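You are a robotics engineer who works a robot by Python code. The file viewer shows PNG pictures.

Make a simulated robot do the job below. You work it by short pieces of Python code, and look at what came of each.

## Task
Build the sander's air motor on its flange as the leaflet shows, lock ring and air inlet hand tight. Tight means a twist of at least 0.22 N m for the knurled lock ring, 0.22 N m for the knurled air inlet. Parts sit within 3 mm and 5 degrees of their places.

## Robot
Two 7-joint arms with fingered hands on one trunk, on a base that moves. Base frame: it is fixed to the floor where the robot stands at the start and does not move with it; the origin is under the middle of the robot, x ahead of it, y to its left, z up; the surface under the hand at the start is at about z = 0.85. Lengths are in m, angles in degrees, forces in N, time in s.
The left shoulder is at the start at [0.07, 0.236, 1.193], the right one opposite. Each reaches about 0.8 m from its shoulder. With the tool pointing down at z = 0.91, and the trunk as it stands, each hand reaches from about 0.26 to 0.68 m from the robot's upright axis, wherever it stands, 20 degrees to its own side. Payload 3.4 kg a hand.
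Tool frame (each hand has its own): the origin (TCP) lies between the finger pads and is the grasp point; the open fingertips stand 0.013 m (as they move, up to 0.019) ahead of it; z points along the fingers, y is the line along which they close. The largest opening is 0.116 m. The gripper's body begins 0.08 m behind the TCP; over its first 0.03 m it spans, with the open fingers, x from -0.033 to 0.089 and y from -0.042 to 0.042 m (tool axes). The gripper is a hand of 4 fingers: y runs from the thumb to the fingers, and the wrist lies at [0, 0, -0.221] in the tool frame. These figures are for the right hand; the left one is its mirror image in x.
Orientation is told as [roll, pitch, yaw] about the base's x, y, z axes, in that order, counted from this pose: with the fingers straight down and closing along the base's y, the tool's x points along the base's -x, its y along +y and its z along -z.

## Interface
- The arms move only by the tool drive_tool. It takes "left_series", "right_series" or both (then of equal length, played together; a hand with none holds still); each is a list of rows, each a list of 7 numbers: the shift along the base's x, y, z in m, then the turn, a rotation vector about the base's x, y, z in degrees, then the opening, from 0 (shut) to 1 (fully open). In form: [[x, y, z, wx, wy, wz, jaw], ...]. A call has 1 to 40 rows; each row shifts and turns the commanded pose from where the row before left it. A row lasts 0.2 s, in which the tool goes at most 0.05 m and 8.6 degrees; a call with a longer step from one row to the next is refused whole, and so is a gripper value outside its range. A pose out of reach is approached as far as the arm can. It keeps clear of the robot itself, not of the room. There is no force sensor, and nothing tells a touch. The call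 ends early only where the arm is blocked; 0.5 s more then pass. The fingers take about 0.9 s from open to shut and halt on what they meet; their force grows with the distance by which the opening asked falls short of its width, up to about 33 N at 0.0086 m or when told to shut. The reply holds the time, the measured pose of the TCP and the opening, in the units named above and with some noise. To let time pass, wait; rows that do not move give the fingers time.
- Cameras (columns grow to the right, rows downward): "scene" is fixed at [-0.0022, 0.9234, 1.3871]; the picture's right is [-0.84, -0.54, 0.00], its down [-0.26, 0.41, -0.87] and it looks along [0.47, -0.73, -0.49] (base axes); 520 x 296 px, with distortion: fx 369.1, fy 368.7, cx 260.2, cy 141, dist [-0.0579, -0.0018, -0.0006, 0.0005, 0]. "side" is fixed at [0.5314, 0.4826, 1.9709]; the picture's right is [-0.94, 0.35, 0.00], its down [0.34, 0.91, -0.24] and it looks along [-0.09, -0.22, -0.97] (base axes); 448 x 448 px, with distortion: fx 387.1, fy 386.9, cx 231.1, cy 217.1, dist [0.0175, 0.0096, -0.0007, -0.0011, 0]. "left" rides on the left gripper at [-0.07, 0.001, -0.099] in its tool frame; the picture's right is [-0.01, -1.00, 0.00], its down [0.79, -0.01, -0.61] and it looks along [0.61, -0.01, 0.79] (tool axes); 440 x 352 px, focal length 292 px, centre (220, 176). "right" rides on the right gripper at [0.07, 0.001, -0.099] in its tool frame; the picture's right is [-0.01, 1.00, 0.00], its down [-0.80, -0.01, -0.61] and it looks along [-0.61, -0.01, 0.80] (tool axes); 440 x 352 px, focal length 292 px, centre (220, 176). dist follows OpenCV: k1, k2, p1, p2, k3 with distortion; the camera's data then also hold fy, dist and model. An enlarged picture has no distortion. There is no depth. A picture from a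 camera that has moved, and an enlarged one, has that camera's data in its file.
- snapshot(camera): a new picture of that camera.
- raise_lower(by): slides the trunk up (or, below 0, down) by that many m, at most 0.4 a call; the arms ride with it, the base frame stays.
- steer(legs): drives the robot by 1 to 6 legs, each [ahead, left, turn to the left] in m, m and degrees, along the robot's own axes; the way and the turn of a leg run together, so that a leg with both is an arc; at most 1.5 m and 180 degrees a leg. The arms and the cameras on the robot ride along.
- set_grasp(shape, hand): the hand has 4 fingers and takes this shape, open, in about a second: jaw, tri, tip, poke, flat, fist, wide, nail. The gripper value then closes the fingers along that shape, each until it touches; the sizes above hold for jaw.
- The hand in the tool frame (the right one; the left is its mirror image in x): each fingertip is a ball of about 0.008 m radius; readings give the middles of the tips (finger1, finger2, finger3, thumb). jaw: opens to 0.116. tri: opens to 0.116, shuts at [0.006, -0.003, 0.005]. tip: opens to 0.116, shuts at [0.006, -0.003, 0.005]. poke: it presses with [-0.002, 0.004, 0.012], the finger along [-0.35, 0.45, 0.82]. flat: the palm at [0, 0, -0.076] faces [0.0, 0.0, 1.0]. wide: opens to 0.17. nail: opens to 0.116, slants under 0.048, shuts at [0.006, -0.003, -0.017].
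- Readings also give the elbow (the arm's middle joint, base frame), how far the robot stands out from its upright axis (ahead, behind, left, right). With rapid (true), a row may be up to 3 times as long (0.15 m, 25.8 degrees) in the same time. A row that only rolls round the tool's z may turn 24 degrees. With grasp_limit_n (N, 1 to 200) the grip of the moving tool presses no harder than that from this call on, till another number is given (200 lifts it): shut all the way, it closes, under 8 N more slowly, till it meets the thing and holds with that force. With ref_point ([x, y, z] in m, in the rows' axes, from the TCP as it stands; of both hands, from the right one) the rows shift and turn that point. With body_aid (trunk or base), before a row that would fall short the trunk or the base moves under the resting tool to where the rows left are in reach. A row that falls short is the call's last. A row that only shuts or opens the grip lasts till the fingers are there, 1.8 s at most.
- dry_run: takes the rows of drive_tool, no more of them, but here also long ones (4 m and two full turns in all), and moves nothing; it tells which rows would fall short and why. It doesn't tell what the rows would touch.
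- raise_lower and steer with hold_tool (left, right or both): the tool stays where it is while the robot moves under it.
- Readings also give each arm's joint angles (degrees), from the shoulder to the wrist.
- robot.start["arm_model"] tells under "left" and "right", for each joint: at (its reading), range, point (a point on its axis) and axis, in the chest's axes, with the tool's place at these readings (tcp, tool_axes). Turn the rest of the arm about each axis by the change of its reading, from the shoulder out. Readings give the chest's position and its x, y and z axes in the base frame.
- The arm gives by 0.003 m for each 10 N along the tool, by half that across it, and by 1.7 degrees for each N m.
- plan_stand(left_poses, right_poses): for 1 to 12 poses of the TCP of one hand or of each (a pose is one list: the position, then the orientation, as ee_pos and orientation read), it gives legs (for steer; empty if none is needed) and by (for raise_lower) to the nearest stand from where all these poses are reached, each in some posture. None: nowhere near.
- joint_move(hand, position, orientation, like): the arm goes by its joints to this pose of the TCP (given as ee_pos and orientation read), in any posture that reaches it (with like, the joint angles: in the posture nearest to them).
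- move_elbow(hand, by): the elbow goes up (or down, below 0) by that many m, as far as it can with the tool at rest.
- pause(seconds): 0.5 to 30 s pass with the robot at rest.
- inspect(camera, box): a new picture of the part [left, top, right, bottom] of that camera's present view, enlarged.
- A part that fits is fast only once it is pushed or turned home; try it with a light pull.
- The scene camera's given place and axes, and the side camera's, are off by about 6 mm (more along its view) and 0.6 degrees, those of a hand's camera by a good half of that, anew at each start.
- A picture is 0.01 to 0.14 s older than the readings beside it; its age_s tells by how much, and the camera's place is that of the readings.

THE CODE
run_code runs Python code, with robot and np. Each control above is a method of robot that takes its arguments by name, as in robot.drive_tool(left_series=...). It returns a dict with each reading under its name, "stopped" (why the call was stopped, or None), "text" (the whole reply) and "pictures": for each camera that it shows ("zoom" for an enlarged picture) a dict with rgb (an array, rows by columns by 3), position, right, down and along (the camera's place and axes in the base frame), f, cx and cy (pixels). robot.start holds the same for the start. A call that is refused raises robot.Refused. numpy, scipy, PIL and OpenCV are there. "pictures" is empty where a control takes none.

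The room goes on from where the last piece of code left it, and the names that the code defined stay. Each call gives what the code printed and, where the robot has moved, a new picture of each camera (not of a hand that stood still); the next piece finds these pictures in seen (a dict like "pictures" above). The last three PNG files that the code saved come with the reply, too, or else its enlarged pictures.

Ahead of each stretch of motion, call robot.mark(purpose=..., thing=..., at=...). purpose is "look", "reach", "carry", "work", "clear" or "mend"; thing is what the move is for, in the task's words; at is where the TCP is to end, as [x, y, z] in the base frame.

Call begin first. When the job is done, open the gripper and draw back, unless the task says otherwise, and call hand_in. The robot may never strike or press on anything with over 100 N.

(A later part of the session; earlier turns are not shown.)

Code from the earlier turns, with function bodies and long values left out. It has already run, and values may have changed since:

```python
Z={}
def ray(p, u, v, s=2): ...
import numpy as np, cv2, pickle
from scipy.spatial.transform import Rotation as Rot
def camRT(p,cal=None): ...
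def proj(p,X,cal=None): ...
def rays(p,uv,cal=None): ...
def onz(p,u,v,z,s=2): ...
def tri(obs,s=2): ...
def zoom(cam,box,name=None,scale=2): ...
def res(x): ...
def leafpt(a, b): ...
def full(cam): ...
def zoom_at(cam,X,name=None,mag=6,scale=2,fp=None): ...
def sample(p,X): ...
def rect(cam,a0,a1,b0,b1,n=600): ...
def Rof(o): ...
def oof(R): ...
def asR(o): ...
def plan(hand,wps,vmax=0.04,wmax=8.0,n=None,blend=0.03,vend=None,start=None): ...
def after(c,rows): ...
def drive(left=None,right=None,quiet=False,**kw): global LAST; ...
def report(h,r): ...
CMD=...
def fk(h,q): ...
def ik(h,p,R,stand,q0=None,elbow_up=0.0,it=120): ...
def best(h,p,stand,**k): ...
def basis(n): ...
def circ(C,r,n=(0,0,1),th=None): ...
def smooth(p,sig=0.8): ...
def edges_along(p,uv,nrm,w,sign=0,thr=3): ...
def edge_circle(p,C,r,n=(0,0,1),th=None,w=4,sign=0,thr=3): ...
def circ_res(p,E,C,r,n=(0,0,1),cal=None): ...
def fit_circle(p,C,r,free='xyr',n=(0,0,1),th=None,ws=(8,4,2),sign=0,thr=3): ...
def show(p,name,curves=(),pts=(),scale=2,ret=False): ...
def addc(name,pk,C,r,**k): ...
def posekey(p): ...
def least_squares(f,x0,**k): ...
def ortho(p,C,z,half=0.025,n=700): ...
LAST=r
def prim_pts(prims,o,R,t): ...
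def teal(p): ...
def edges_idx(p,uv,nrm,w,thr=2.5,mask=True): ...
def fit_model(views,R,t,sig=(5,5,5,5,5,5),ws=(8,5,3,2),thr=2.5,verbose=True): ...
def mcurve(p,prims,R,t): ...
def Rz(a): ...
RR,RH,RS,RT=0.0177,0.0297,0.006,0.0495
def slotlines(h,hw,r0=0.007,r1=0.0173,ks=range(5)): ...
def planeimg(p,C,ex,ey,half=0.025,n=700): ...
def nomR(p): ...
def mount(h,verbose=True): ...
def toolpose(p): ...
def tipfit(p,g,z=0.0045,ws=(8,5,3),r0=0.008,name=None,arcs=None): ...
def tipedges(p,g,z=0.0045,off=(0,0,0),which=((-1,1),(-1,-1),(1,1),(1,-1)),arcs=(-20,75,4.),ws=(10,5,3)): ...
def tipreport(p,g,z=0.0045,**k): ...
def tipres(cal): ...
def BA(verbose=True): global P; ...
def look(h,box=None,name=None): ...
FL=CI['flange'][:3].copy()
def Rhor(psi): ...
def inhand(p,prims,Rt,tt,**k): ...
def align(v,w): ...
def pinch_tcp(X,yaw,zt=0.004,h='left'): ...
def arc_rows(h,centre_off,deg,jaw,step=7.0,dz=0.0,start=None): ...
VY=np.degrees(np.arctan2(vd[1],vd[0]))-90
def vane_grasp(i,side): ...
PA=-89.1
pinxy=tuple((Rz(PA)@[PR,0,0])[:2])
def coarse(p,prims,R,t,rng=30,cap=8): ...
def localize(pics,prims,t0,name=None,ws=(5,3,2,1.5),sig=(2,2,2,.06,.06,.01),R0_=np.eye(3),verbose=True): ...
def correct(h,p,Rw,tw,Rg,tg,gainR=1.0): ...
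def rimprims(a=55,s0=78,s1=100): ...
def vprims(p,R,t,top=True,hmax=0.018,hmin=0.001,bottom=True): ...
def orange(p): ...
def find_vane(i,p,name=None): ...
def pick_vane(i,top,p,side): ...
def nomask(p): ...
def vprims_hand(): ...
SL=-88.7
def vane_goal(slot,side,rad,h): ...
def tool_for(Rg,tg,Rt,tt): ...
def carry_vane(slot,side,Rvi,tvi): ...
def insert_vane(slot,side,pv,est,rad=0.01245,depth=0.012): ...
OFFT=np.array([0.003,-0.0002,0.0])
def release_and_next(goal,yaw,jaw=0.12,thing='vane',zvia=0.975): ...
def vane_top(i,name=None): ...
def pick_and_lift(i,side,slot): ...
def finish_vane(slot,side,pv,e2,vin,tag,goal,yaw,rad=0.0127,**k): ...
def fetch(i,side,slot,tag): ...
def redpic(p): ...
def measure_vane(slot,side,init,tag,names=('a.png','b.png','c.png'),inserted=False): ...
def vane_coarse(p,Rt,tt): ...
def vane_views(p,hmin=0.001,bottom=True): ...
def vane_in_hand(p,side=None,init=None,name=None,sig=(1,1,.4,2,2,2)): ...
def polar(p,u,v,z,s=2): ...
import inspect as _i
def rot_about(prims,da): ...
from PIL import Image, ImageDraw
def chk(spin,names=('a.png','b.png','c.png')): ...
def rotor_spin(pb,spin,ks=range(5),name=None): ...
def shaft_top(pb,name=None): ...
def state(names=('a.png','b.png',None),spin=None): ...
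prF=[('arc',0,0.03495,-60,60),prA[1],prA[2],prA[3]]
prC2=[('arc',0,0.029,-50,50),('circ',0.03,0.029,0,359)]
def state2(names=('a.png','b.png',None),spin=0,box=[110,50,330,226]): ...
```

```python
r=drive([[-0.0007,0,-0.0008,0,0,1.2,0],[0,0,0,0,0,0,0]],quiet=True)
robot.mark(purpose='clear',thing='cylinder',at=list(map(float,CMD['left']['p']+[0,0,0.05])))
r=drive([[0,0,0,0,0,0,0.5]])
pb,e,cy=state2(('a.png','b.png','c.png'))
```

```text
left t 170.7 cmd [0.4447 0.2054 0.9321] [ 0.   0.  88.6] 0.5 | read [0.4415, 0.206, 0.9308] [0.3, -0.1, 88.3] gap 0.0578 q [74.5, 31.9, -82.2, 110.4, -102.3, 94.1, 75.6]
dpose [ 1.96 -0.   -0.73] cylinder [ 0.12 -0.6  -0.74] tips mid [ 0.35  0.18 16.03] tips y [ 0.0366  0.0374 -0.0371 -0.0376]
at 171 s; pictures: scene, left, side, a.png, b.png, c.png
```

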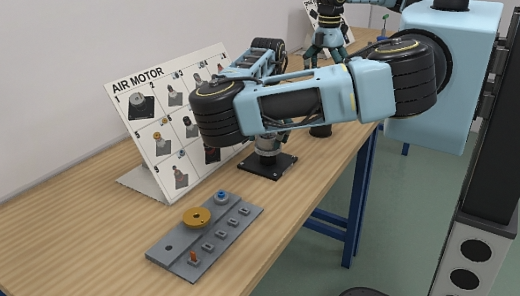

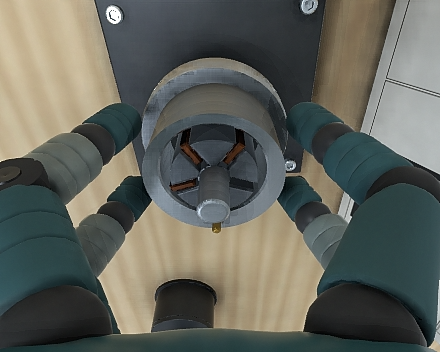

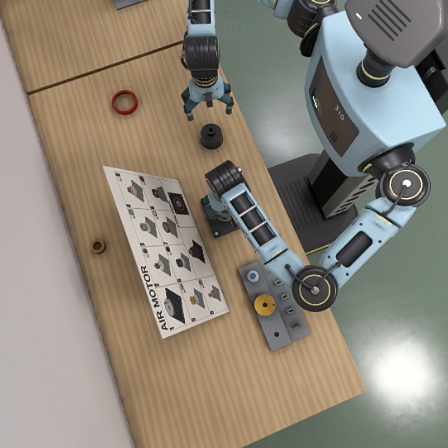

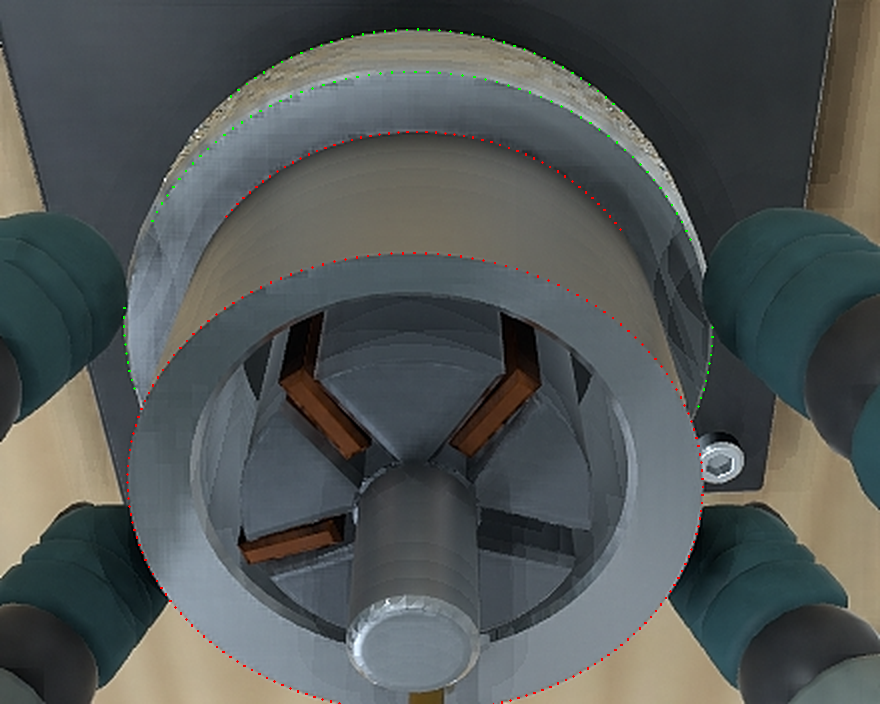

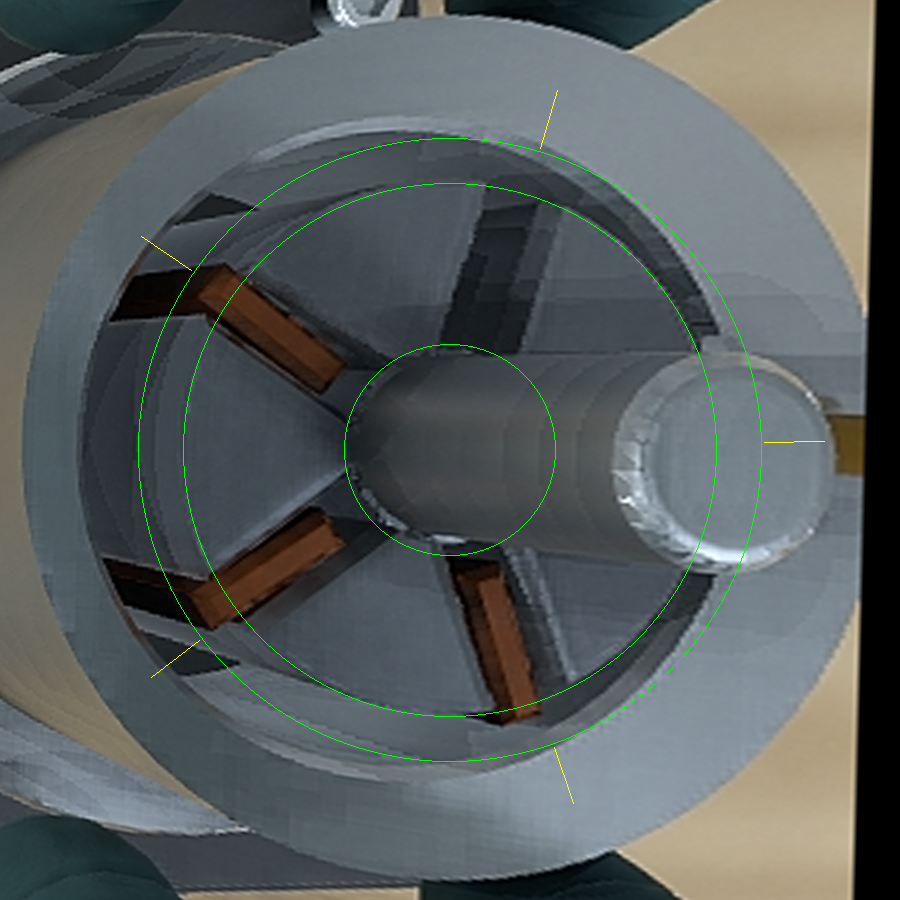

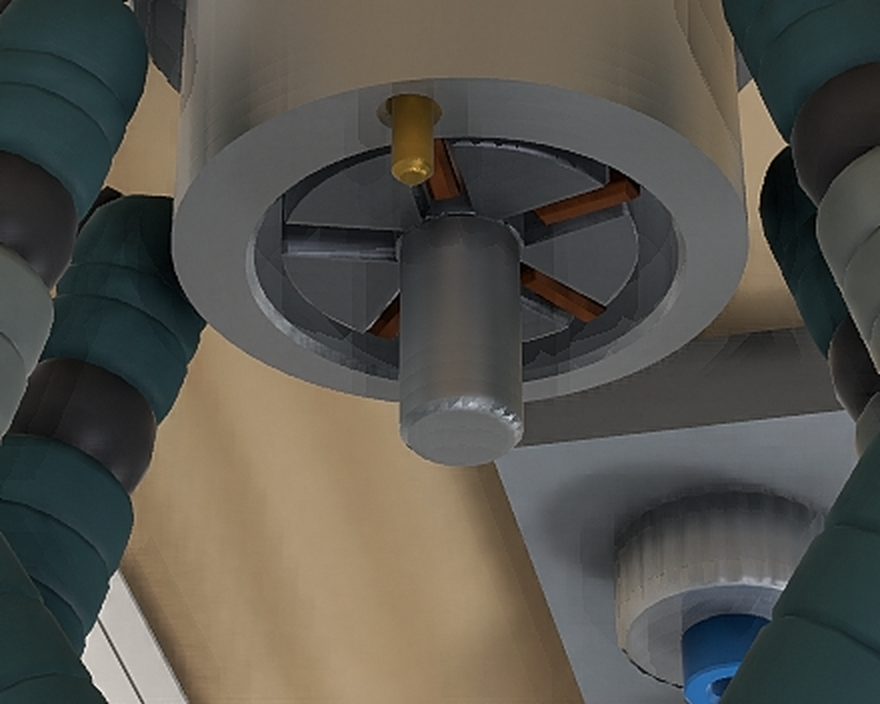

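```python
goal=vane_grasp(4,1)+OFFT+[0,0,0.028]
robot.mark(purpose='reach',thing='vane',at=list(map(float,goal-[0,0,0.028])))
p0=CMD['left']['p'].copy();v=p0+0.8*(goal-p0);v[2]=0.96
rows=plan('left',[(p0+[0,0,0.052],None,0.5),(v,18,0.12),(goal,VY,0.12)],vmax=0.04,wmax=8,blend=0.012)
print(len(rows),goal,OFFT)
t=robot.dry_run(left_series=rows)['text'].split('\n')[0];print(t)
c=dict(CMD['left'])
for k in range(1,7):
    c=after(CMD['left'],rows[:k]);print(c['p'].round(4),round(c['j'],2))
if t.startswith('every'): r=drive(rows);pv=look('left',[120,20,320,180],'a.png')
```

```text
15 [0.3575 0.5768 0.912 ] [ 0.003  -0.0002  0.    ]
every row is in reach
[0.4447 0.2054 0.9415] 0.5
[0.4447 0.2054 0.9697] 0.5
[0.439  0.2298 0.9821] 0.47
[0.4315 0.2614 0.9796] 0.43
[0.4241 0.2931 0.977 ] 0.39
[0.4167 0.3247 0.9744] 0.35
left t 174.9 cmd [0.3575 0.5768 0.912 ] [-0.    0.    1.15] 0.12 | read [0.3545, 0.5756, 0.9112] [-0.1, -0.2, 1.2] gap 0.0143 q [65.3, 105.4, -80.2, 124.0, -92.7, 74.5, -69.3]
at 175 s; pictures: scene, left, side, a.png
```

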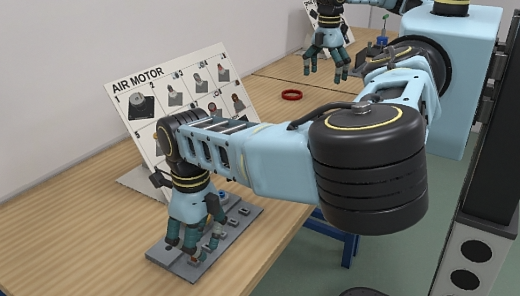

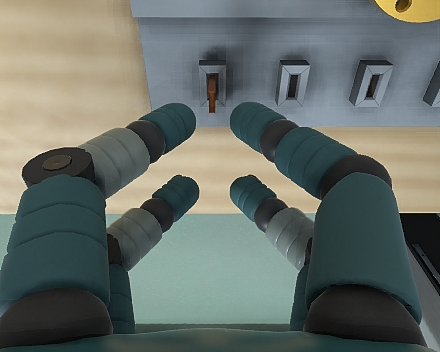

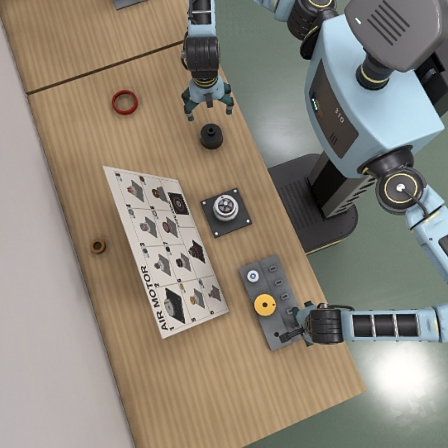

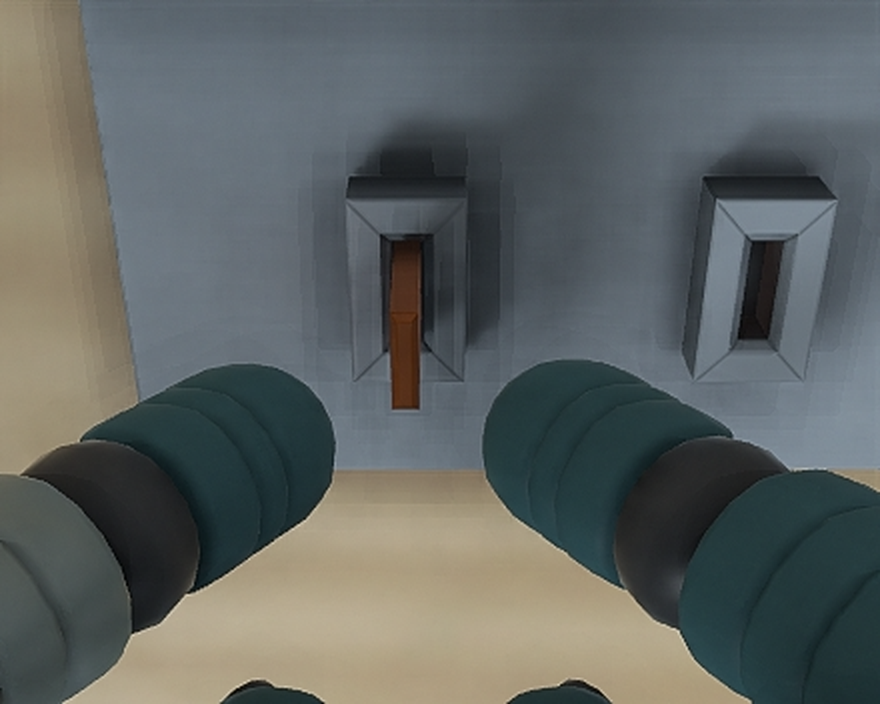

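```python
res=fetch(4,1,1,'v5')
print(res is not None)
```

```text
t [371.88 578.22 855.39] axis tilt(x,y) [ 0.   -0.23] spin 1.17 n 46 / 46 rms 0.29 sd [0.2  0.15 0.3 ] [0.3  0.3  0.36]
vane top in tool [-17.31   1.28  26.83] tool [0.3545 0.5765 0.9118] [-0.06 -0.09  1.16]
shift [ -0.2   1.1 -27.8]
left t 176.9 cmd [0.3573 0.5779 0.8841] [-0.    0.    1.15] 0.0 | read [0.3543, 0.5761, 0.8831] [-0.1, -0.2, 1.2] gap 0.0001 q [62.6, 103.6, -82.9, 122.3, -95.4, 69.9, -68.7]
[[-0.0193, 0.0078, 0.0049], [0.0186, 0.0075, 0.0043], [0.019, -0.0069, 0.0047], [-0.0189, -0.0087, 0.0046]]
left t 178.3 cmd [0.3573 0.5779 0.9091] [-0.    0.    1.15] 0.0 | read [0.3528, 0.5761, 0.9068] [-0.1, -0.2, 1.2] gap 0.0013 q [64.0, 105.5, -79.8, 123.9, -92.8, 73.5, -69.4]
t [369.85 577.49 879.23] axis tilt(x,y) [-0.69 -2.79] spin 1.07 n 49 / 57 rms 0.19 sd [0.12 0.04 0.27] [0.1  0.16 0.28]
  vane bottom in tool [-16.94   0.29  27.83] rot [-2.83 -0.76  0.08]
17 every row is in reach
left t 183.0 cmd [0.443  0.2065 0.973 ] [ -2.77   0.57 -16.64] 0.0 | read [0.4397, 0.2057, 0.9716] [-2.9, 0.7, -16.6] gap 0.0012 q [79.2, 33.6, -78.3, 111.8, -94.5, 96.3, -29.6]
t [454.62 199.79 943.6 ] axis tilt(x,y) [0.6  1.12] spin -16.55 n 54 / 65 rms 0.31 sd [0.12 0.04 0.28] [0.1  0.15 0.29]
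  vane bottom in tool [-16.92  -0.33  27.92] rot [-1.53 -0.46 -0.22]
   cmd-actual [3.81 0.34 1.35]
   radial,lateral,height [14.35 -1.5   3.91] rot(slot frame) [-1.24  0.26  0.15]
t [455.08 199.67 944.91] axis tilt(x,y) [1.32 0.96] spin -15.93 n 117 / 119 rms 0.27 sd [0.03 0.04 0.04] [0.08 0.1  0.28]
   radial,lateral,height [14.83 -1.49  5.22] rot(slot frame) [-1.29  0.99  0.78]
True
at 183 s; pictures: scene, left, side, b.png, a.png, c.png
```

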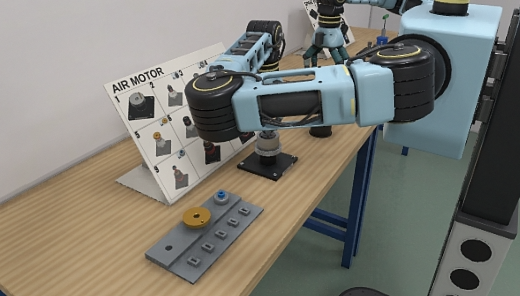

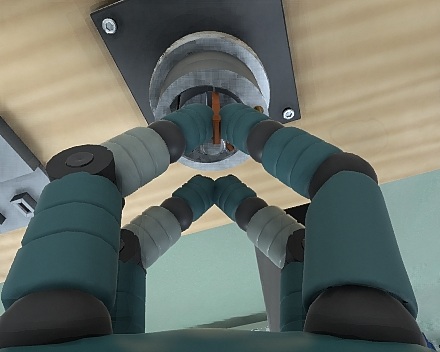

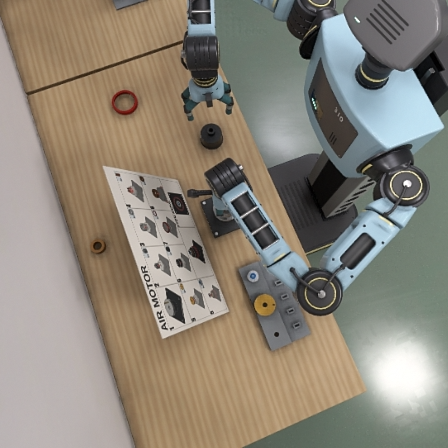

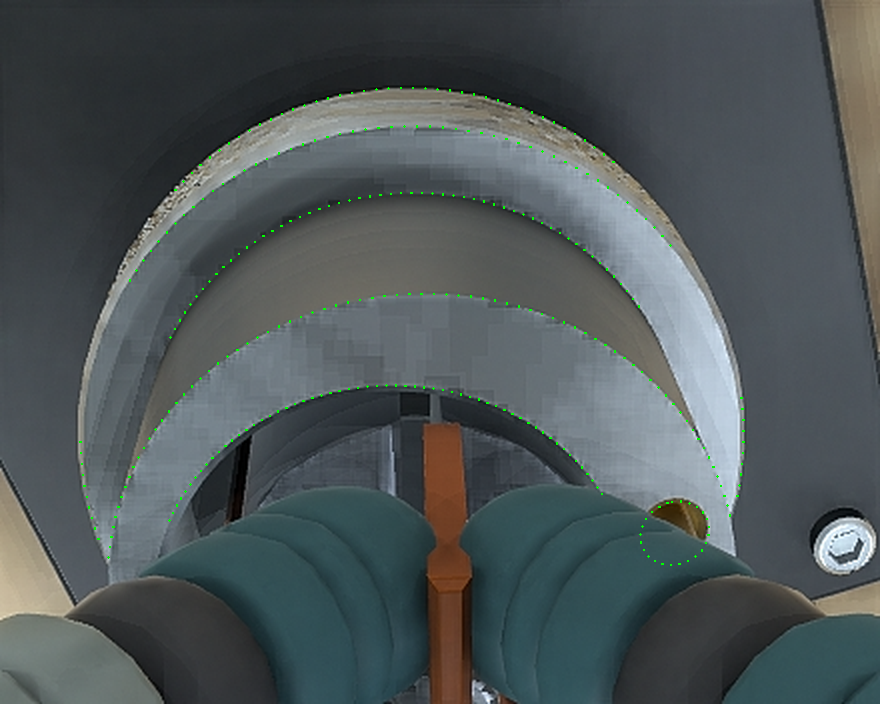

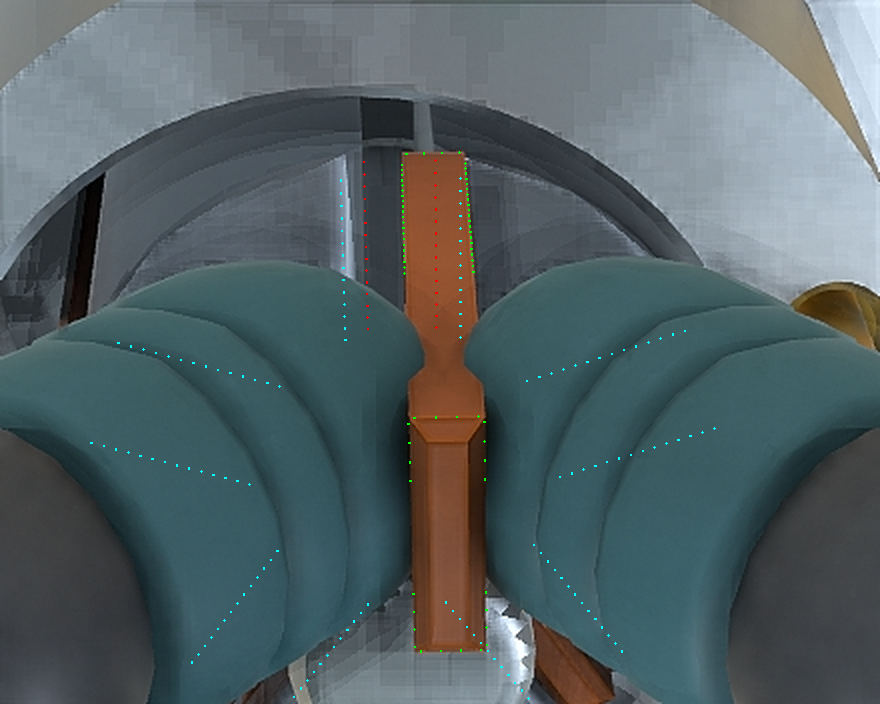

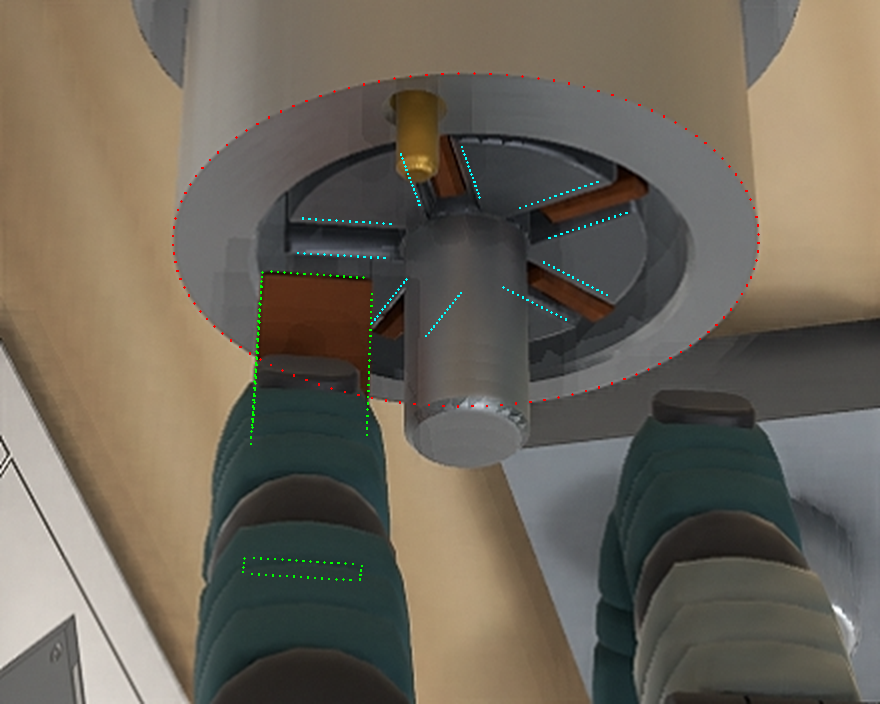

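```python
pv,e1,e2,vin2=res
pb=Z['l_v5b']
im=Image.fromarray(ortho(pb,FL,FL[2]+RH,0.03,900).astype(np.uint8));dr=ImageDraw.Draw(im)
for rr in (17.9,29): dr.ellipse([450-15*rr,450-15*rr,450+15*rr,450+15*rr],outline=(0,255,0))
u,v=450-15000*pinxy[1],450-15000*pinxy[0];dr.ellipse([u-47,v-47,u+47,v+47],outline=(255,0,0))
a=np.radians(SL+72)
for s in (-1.8,1.8):
    P=[np.array([r*np.cos(a)-s*np.sin(a),r*np.sin(a)+s*np.cos(a)]) for r in (8,18)]
    dr.line([450-15*P[0][1],450-15*P[0][0],450-15*P[1][1],450-15*P[1][0]],fill=(255,255,0))
im.save('a.png')
print(pb['dpose'],oof(toolpose(pb)[0]))
ps=zoom_at('right',FL+[0,0,0.03],'b.png')
```

```text
[-0.0005 -0.     -0.     -0.0007  0.0005 -0.    ] [ -2.7766   0.7132 -16.7797]
at 183 s; pictures: a.png, b.png
```

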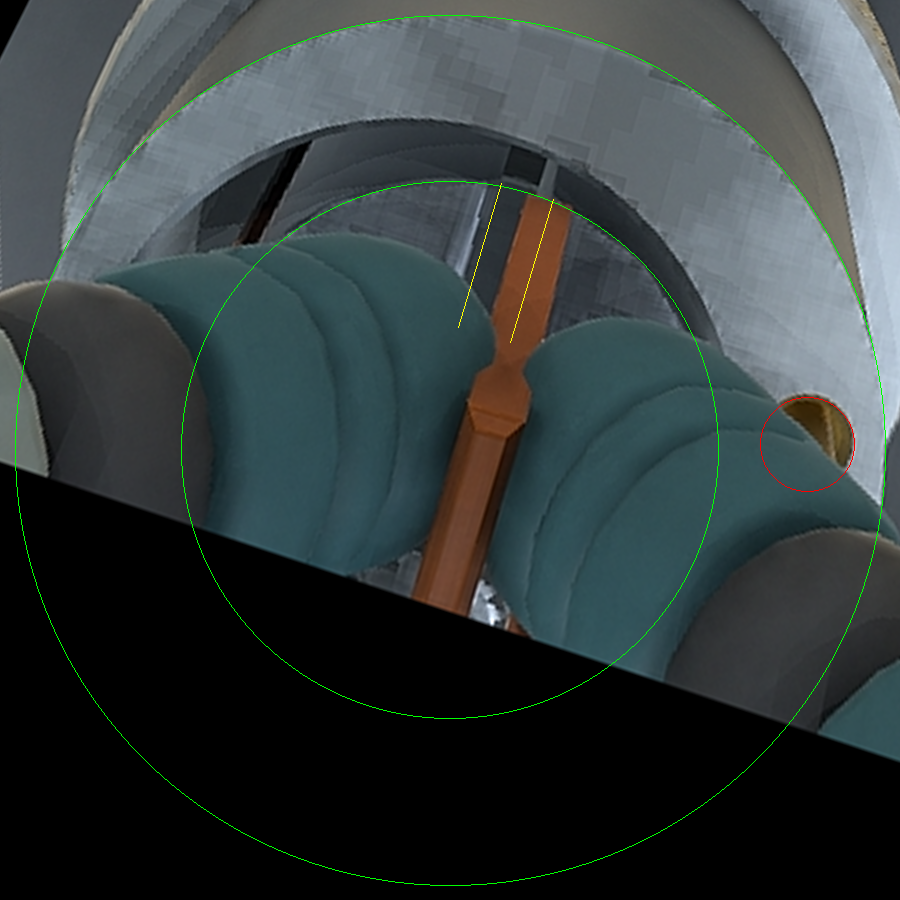

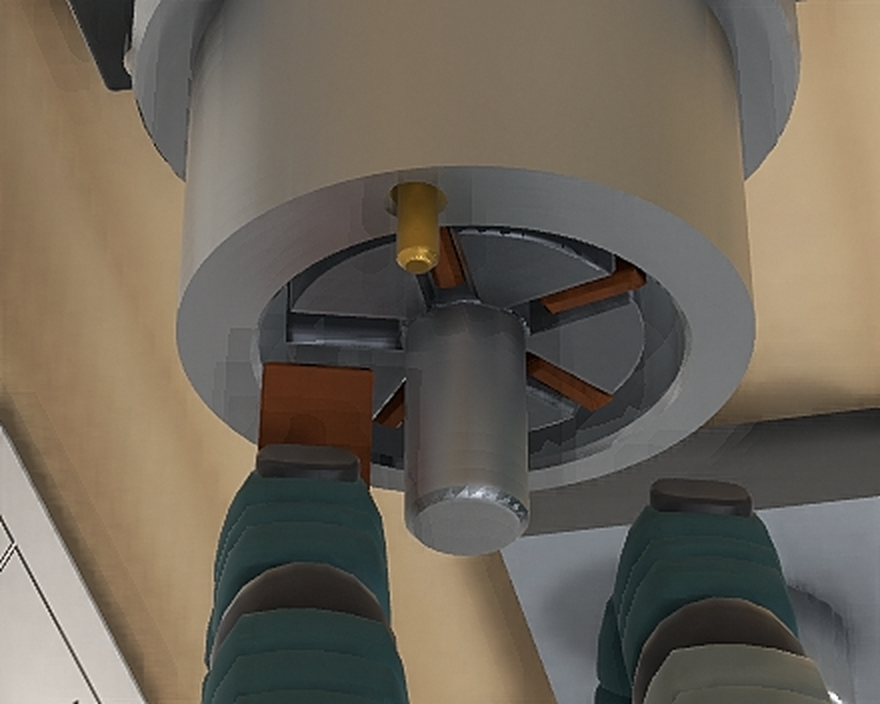

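```python
EP=np.array([0.4354,0.4951,0.882])
goal=EP+OFFT+[0,0,0.030]
rows=finish_vane(1,1,pv,e2,vin2,'v5',goal,-19,rad=0.0127,jaw=0.56,thing='end plate')
```

```text
left t 184.9 cmd [0.4409 0.2083 0.9555] [ -1.48  -0.42 -17.42] 0.0 | read [0.4364, 0.2076, 0.955] [-1.6, -0.3, -17.2] gap 0.0012 q [77.9, 34.0, -80.3, 113.3, -97.6, 95.0, -29.3]
   cmd-actual [4.54 0.38 0.44]
   radial,lateral,height [ 11.94  -0.24 -11.14] rot(slot frame) [-0.14  0.14  0.25]
t [452.69 201.78 928.58] axis tilt(x,y) [ 0.16 -0.01] spin -16.91 n 31 / 32 rms 0.26 sd [0.41 0.13 0.42] [0.2  0.57 0.28]
   radial,lateral,height [ 11.93  -0.15 -11.11] rot(slot frame) [-0.03  0.16 -0.21]
top moved in hand 0.04 height -11.1
12 every row is in reach
at 186 s; pictures: scene, left, side, b.png, a.png, c.png
```

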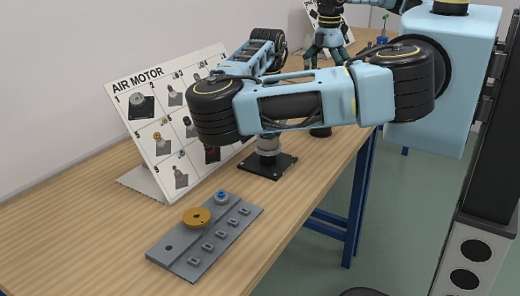

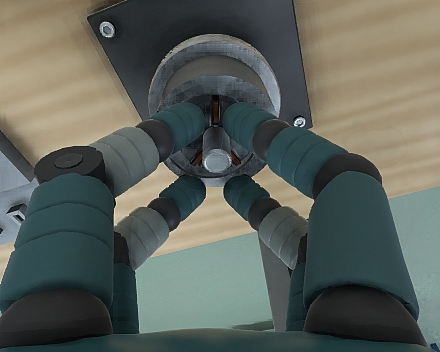

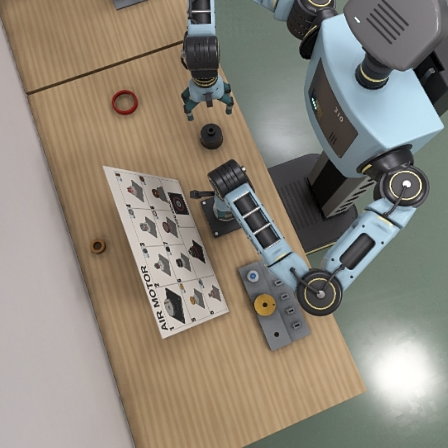

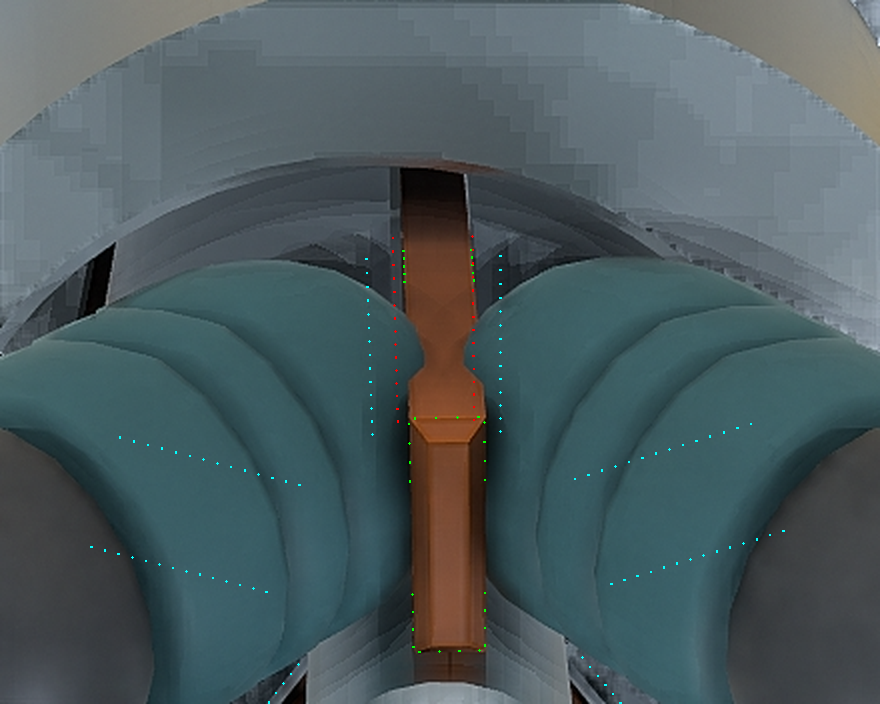

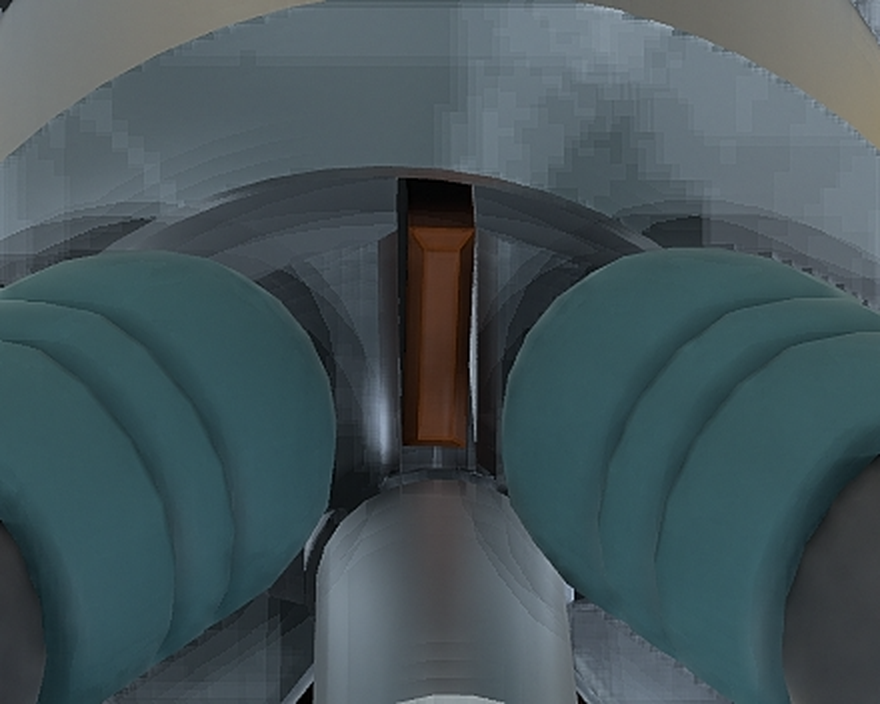

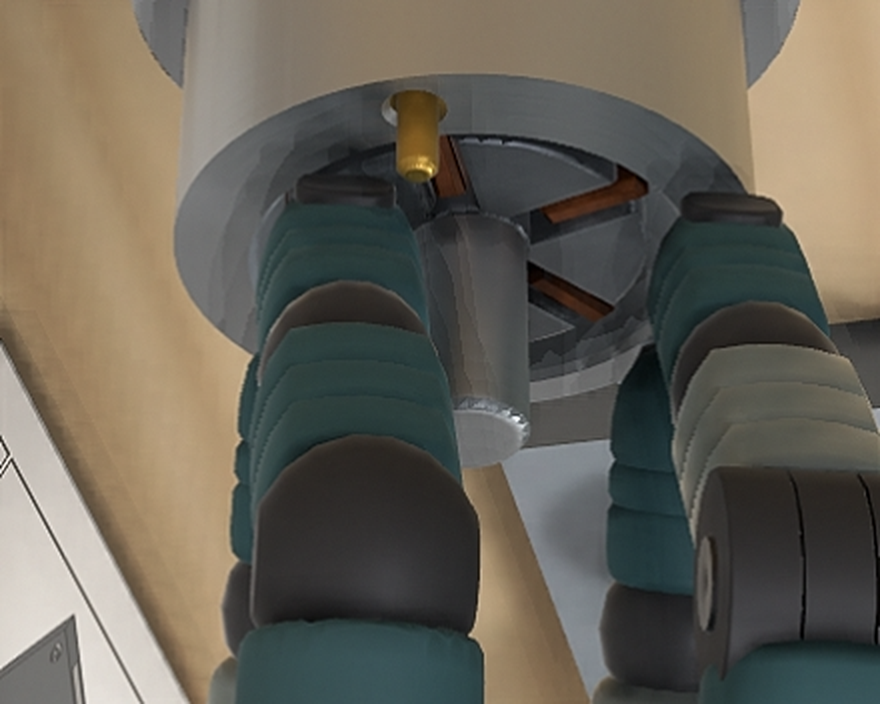

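```python
r=drive(rows)
pe=look('left',[110,20,330,196],'a.png')
pr=zoom_at('right',FL+[0,0,0.035],'b.png')
ps=zoom_at('side',FL+[0,0,0.03],'c.png')
```

```text
left t 189.7 cmd [0.4384 0.4949 0.912 ] [  0.   0. -19.] 0.56 | read [0.4342, 0.4938, 0.9104] [0.0, 0.0, -18.9] gap 0.0649 q [67.3, 82.0, -76.8, 116.7, -97.0, 83.0, -74.1]
at 190 s; pictures: scene, left, side, a.png, b.png, c.png
```

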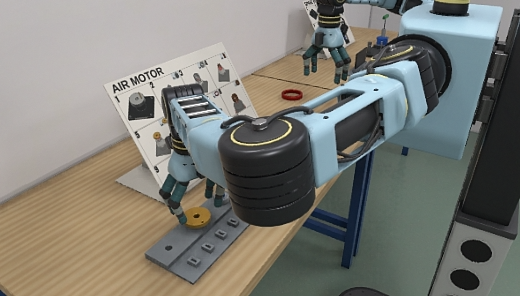

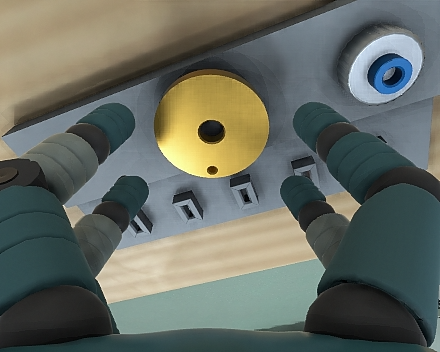

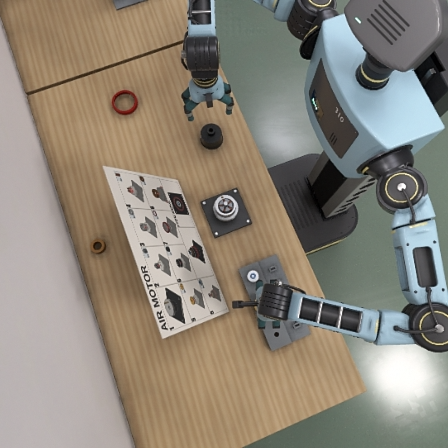

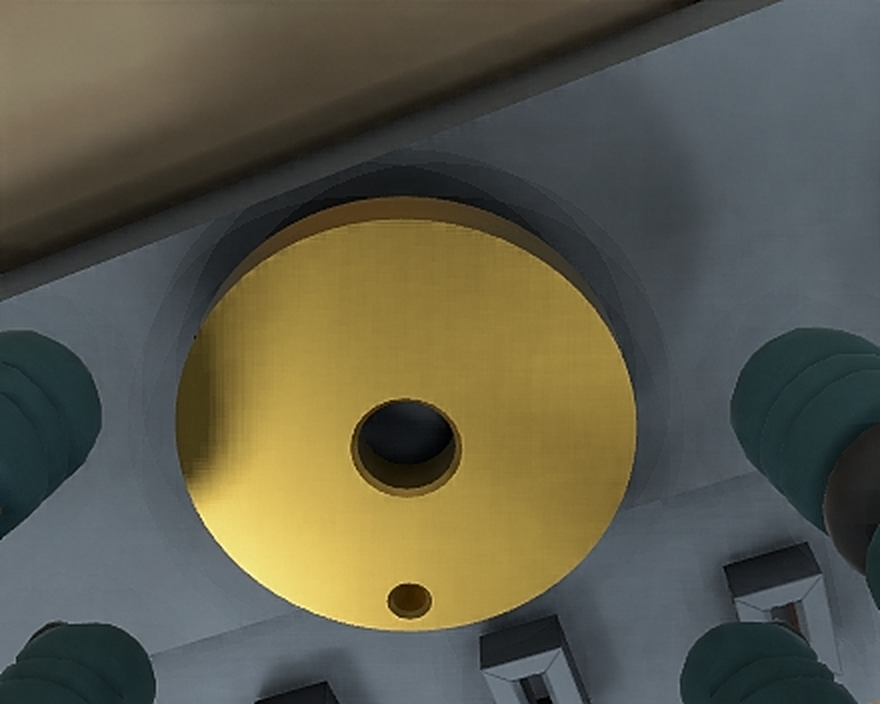

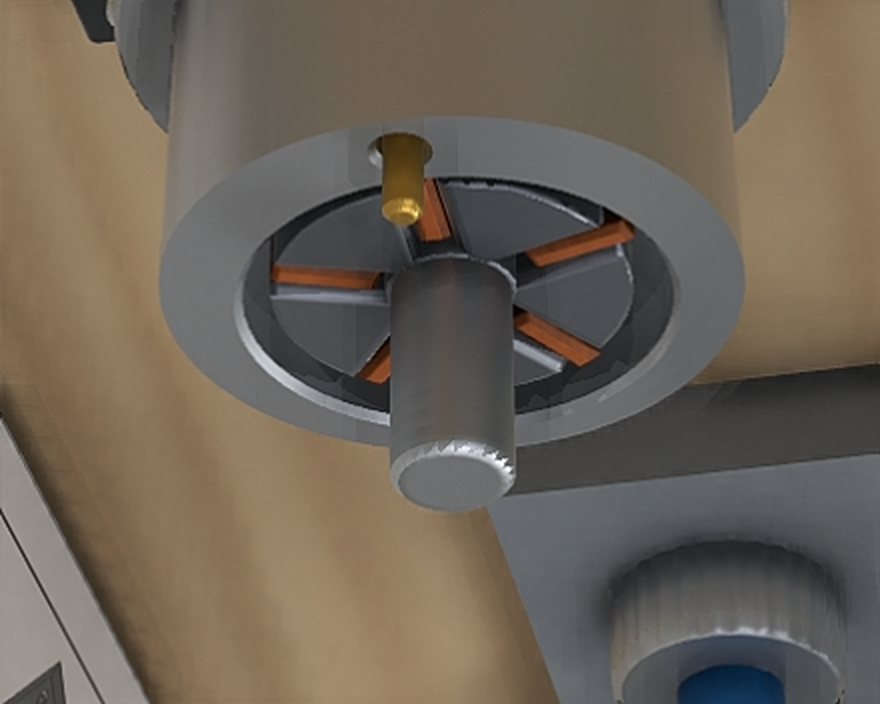

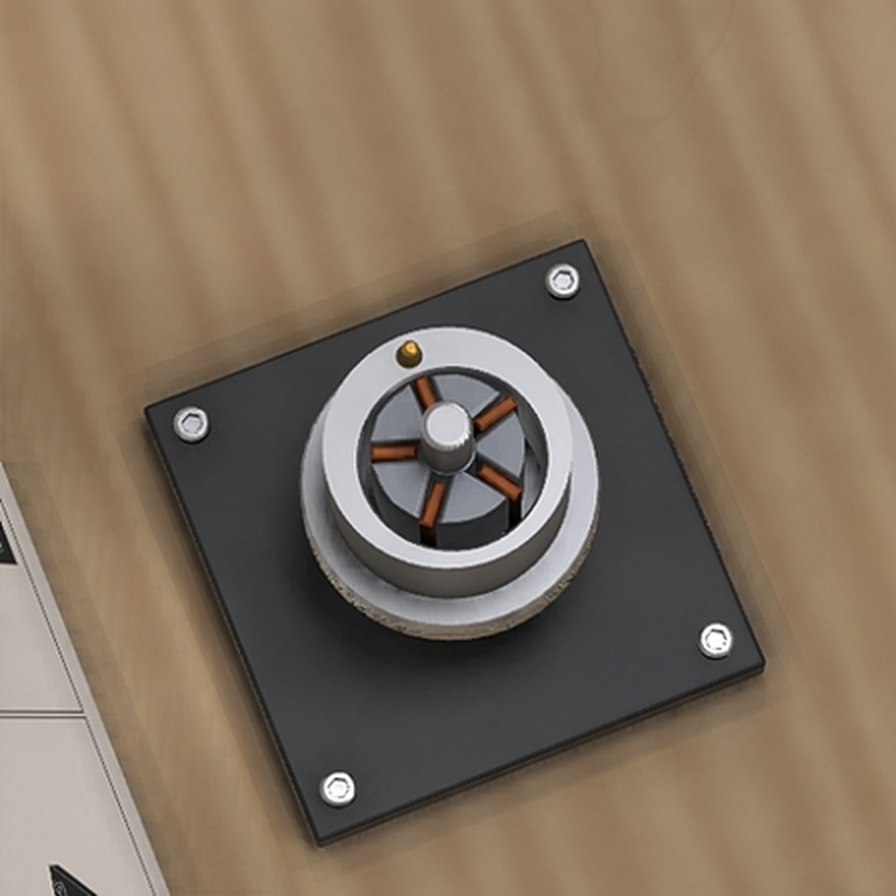

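```python
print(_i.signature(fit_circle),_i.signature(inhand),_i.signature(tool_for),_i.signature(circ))
pe.pop('dpose',None)
prE0=[('circ',0,0.029,0,359)]
t1=coarse(pe,prE0,np.eye(3),EP)
Re,te=fit_model([(pe,prE0)],np.eye(3),t1,sig=(3,3,3,.05,.05,.01),ws=(8,5,3,2))
def on(p,u,v,z): return onz(p,u,v,z)
for nm,(u,v) in dict(l=(350,447),r=(462,447),pl=(387,601),pr=(432,601),pt=(409,582),pb=(409,620),il=(358,440),ir=(455,440)).items():
    print(nm,((on(pe,u,v,te[2])-te)*1000).round(2))
for T in (0.006,0.007,0.008):
    print(T,proj(pe,te+Rz(-19)@[0.029,0,-T])*2)
show(pe,'a.png',[mcurve(pe,prE0+[('arc',-0.008,0.029,-50,50)],Re,te)])
R_,t_=toolpose(pe);print('plate in tool',(R_.T@(te-t_)*1000).round(2),'cmd-act',((CMD['left']['p']-t_)*1000).round(2))
```

```text
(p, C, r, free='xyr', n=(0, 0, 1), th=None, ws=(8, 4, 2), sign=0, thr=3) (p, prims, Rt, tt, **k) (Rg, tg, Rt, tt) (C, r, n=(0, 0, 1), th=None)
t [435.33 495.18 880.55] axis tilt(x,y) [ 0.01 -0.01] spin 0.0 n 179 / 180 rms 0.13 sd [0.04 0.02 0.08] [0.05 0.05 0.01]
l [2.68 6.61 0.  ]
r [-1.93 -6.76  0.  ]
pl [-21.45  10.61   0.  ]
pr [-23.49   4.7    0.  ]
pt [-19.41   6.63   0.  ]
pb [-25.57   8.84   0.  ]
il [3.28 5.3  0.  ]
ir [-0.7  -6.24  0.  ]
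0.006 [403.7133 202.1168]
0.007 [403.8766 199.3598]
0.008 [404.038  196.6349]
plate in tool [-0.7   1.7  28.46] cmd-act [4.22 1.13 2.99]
at 190 s; pictures: a.png
```

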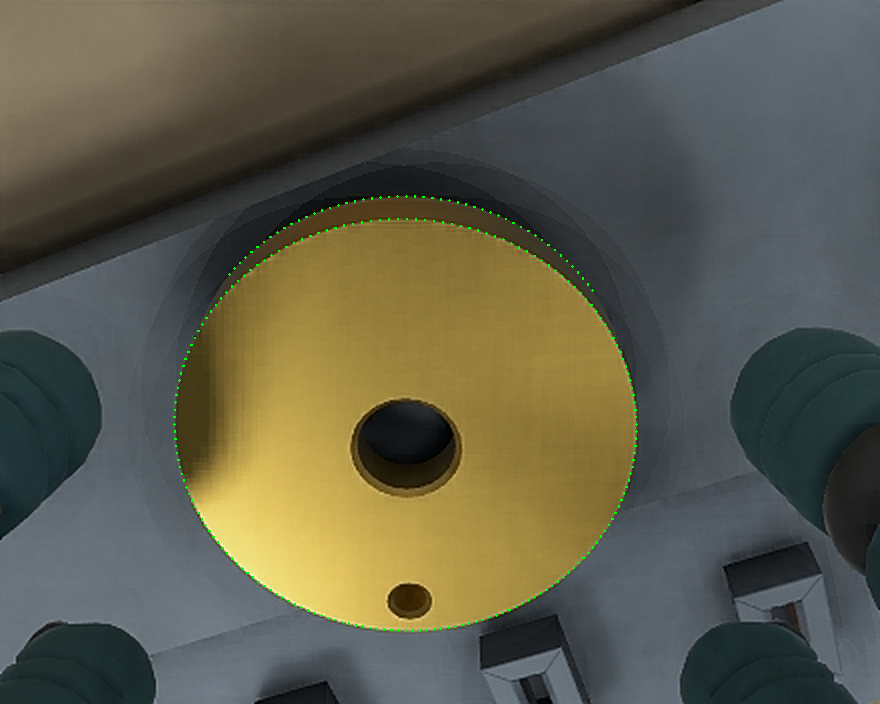

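```python
PH=(0.02380*np.cos(np.radians(PA)),0.02380*np.sin(np.radians(PA)))
print(PA,pinxy)
d=R_@(R_.T@(te-t_)-[0,0,-0.0004])
g=CMD['left']['p']+d
robot.mark(purpose='reach',thing='end plate',at=list(map(float,g)))
p0=CMD['left']['p'].copy()
rows=plan('left',[([g[0],g[1],p0[2]-0.012],None,0.54),(g,None,0.5)],vmax=0.012,blend=0.004)
r=drive(rows+[[0,0,0,0,0,0,0]],grasp_limit_n=12)
print(LAST['left_fingertips'])
pe2=look('left',[110,60,330,236])
prE=[('circ',0,0.029,0,359),('circ',0,0.0071,0,359),('circ',0,0.00312,0,359,PH),('arc',-0.008,0.029,-35,35)]
R_,t_=toolpose(pe2)
R0e=Rz(161.1-PA);t0=t_+R_@[0,0,-0.0004]
t0=coarse(pe2,prE,R0e,t0)
Re,te2=fit_model([(pe2,prE)],R0e,t0,sig=(2,2,2,2,2,2),ws=(8,5,3,2))
Rei,tei=R_.T@Re,R_.T@(te2-t_);print('in tool',(tei*1000).round(2))
show(pe2,'a.png',[mcurve(pe2,prE,Re,te2)])
```

```text
-89.1 (np.float64(0.00037461951788692716), np.float64(-0.023847057684687607))
left t 191.9 cmd [0.4395 0.4963 0.8831] [  0.   0. -19.] 0 | read [0.4359, 0.4942, 0.882] [0.0, 0.0, -18.9] gap 0.0423 q [64.3, 80.8, -78.6, 115.0, -99.7, 79.0, -74.3]
[[-0.019, 0.0291, 0.0036], [0.0183, 0.0293, 0.005], [0.0194, -0.0278, 0.0054], [-0.0187, -0.028, 0.0032]]
t [434.58 495.85 882.13] axis tilt(x,y) [0.21 0.05] spin -109.67 n 242 / 247 rms 0.2 sd [0.05 0.03 0.09] [0.13 0.11 0.14]
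in tool [0.06 0.53 0.04]
at 192 s; pictures: scene, left, side, a.png
```

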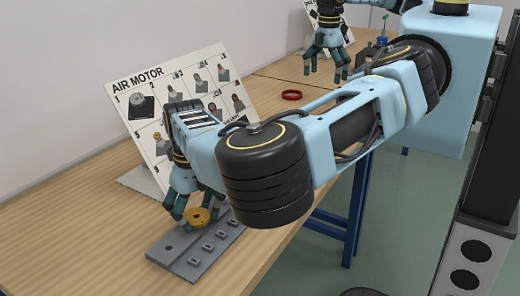

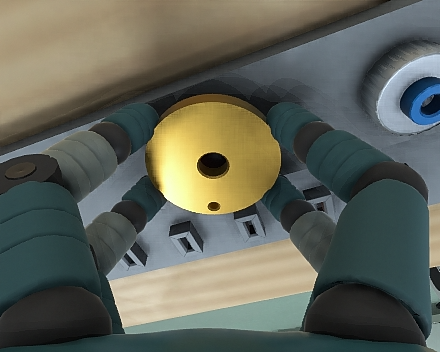

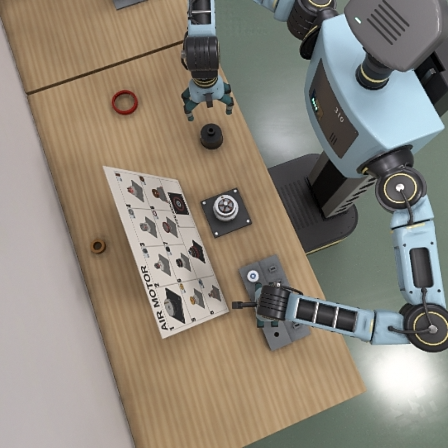

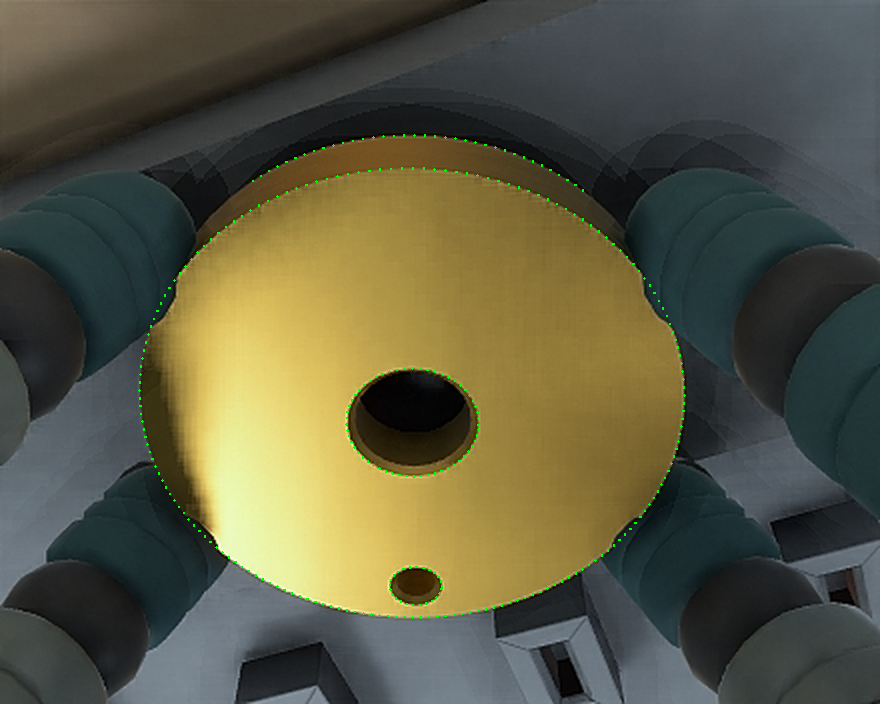

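```python
H,Rh=tool_for(np.eye(3),FL+[0,0,0.0625],Rei,tei);H=H+[0.0034,-0.0005,0.0008]
robot.mark(purpose='carry',thing='end plate',at=list(map(float,H-[0,0,0.024])))
print(H,oof(Rh))
r=drive([[0,0,0.003,0,0,0,0],[0,0,0.008,0,0,0,0],[0,0,0.009,0,0,0,0]])
def plate_in_hand(init,name='a.png'):
    p=look('left',[110,60,330,236]);p.pop('dpose',None);R_,t_=toolpose(p)
    Re,te=fit_model([(p,prE)],R_@init[0],t_+R_@init[1],sig=(2,2,2,2,2,2),ws=(8,5,3,2))
    o=(R_.T@Re,R_.T@(te-t_));print('in tool',(o[1]*1000).round(2),'turned',np.degrees(Rot.from_matrix(o[0]@init[0].T).as_rotvec()).round(2))
    if name: show(p,name,[mcurve(p,prE,Re,te)])
    return o,p
ein,_=plate_in_hand((Rei,tei))
```

```text
[0.4452 0.2049 0.9733] [ 0.0814  0.0139 90.6119]
left t 193.0 cmd [0.4395 0.4963 0.9031] [  0.   0. -19.] 0 | read [0.435, 0.4959, 0.902] [0.0, 0.0, -18.9] gap 0.0423 q [65.8, 81.8, -76.9, 116.2, -97.9, 81.8, -74.4]
t [434.82 496.01 902.14] axis tilt(x,y) [0.07 0.42] spin -109.33 n 244 / 244 rms 0.2 sd [0.05 0.03 0.09] [0.13 0.11 0.14]
in tool [ 0.01  0.72 -0.2 ] turned [ 0.21 -0.21 -0.39]
at 193 s; pictures: scene, left, side, a.png
```

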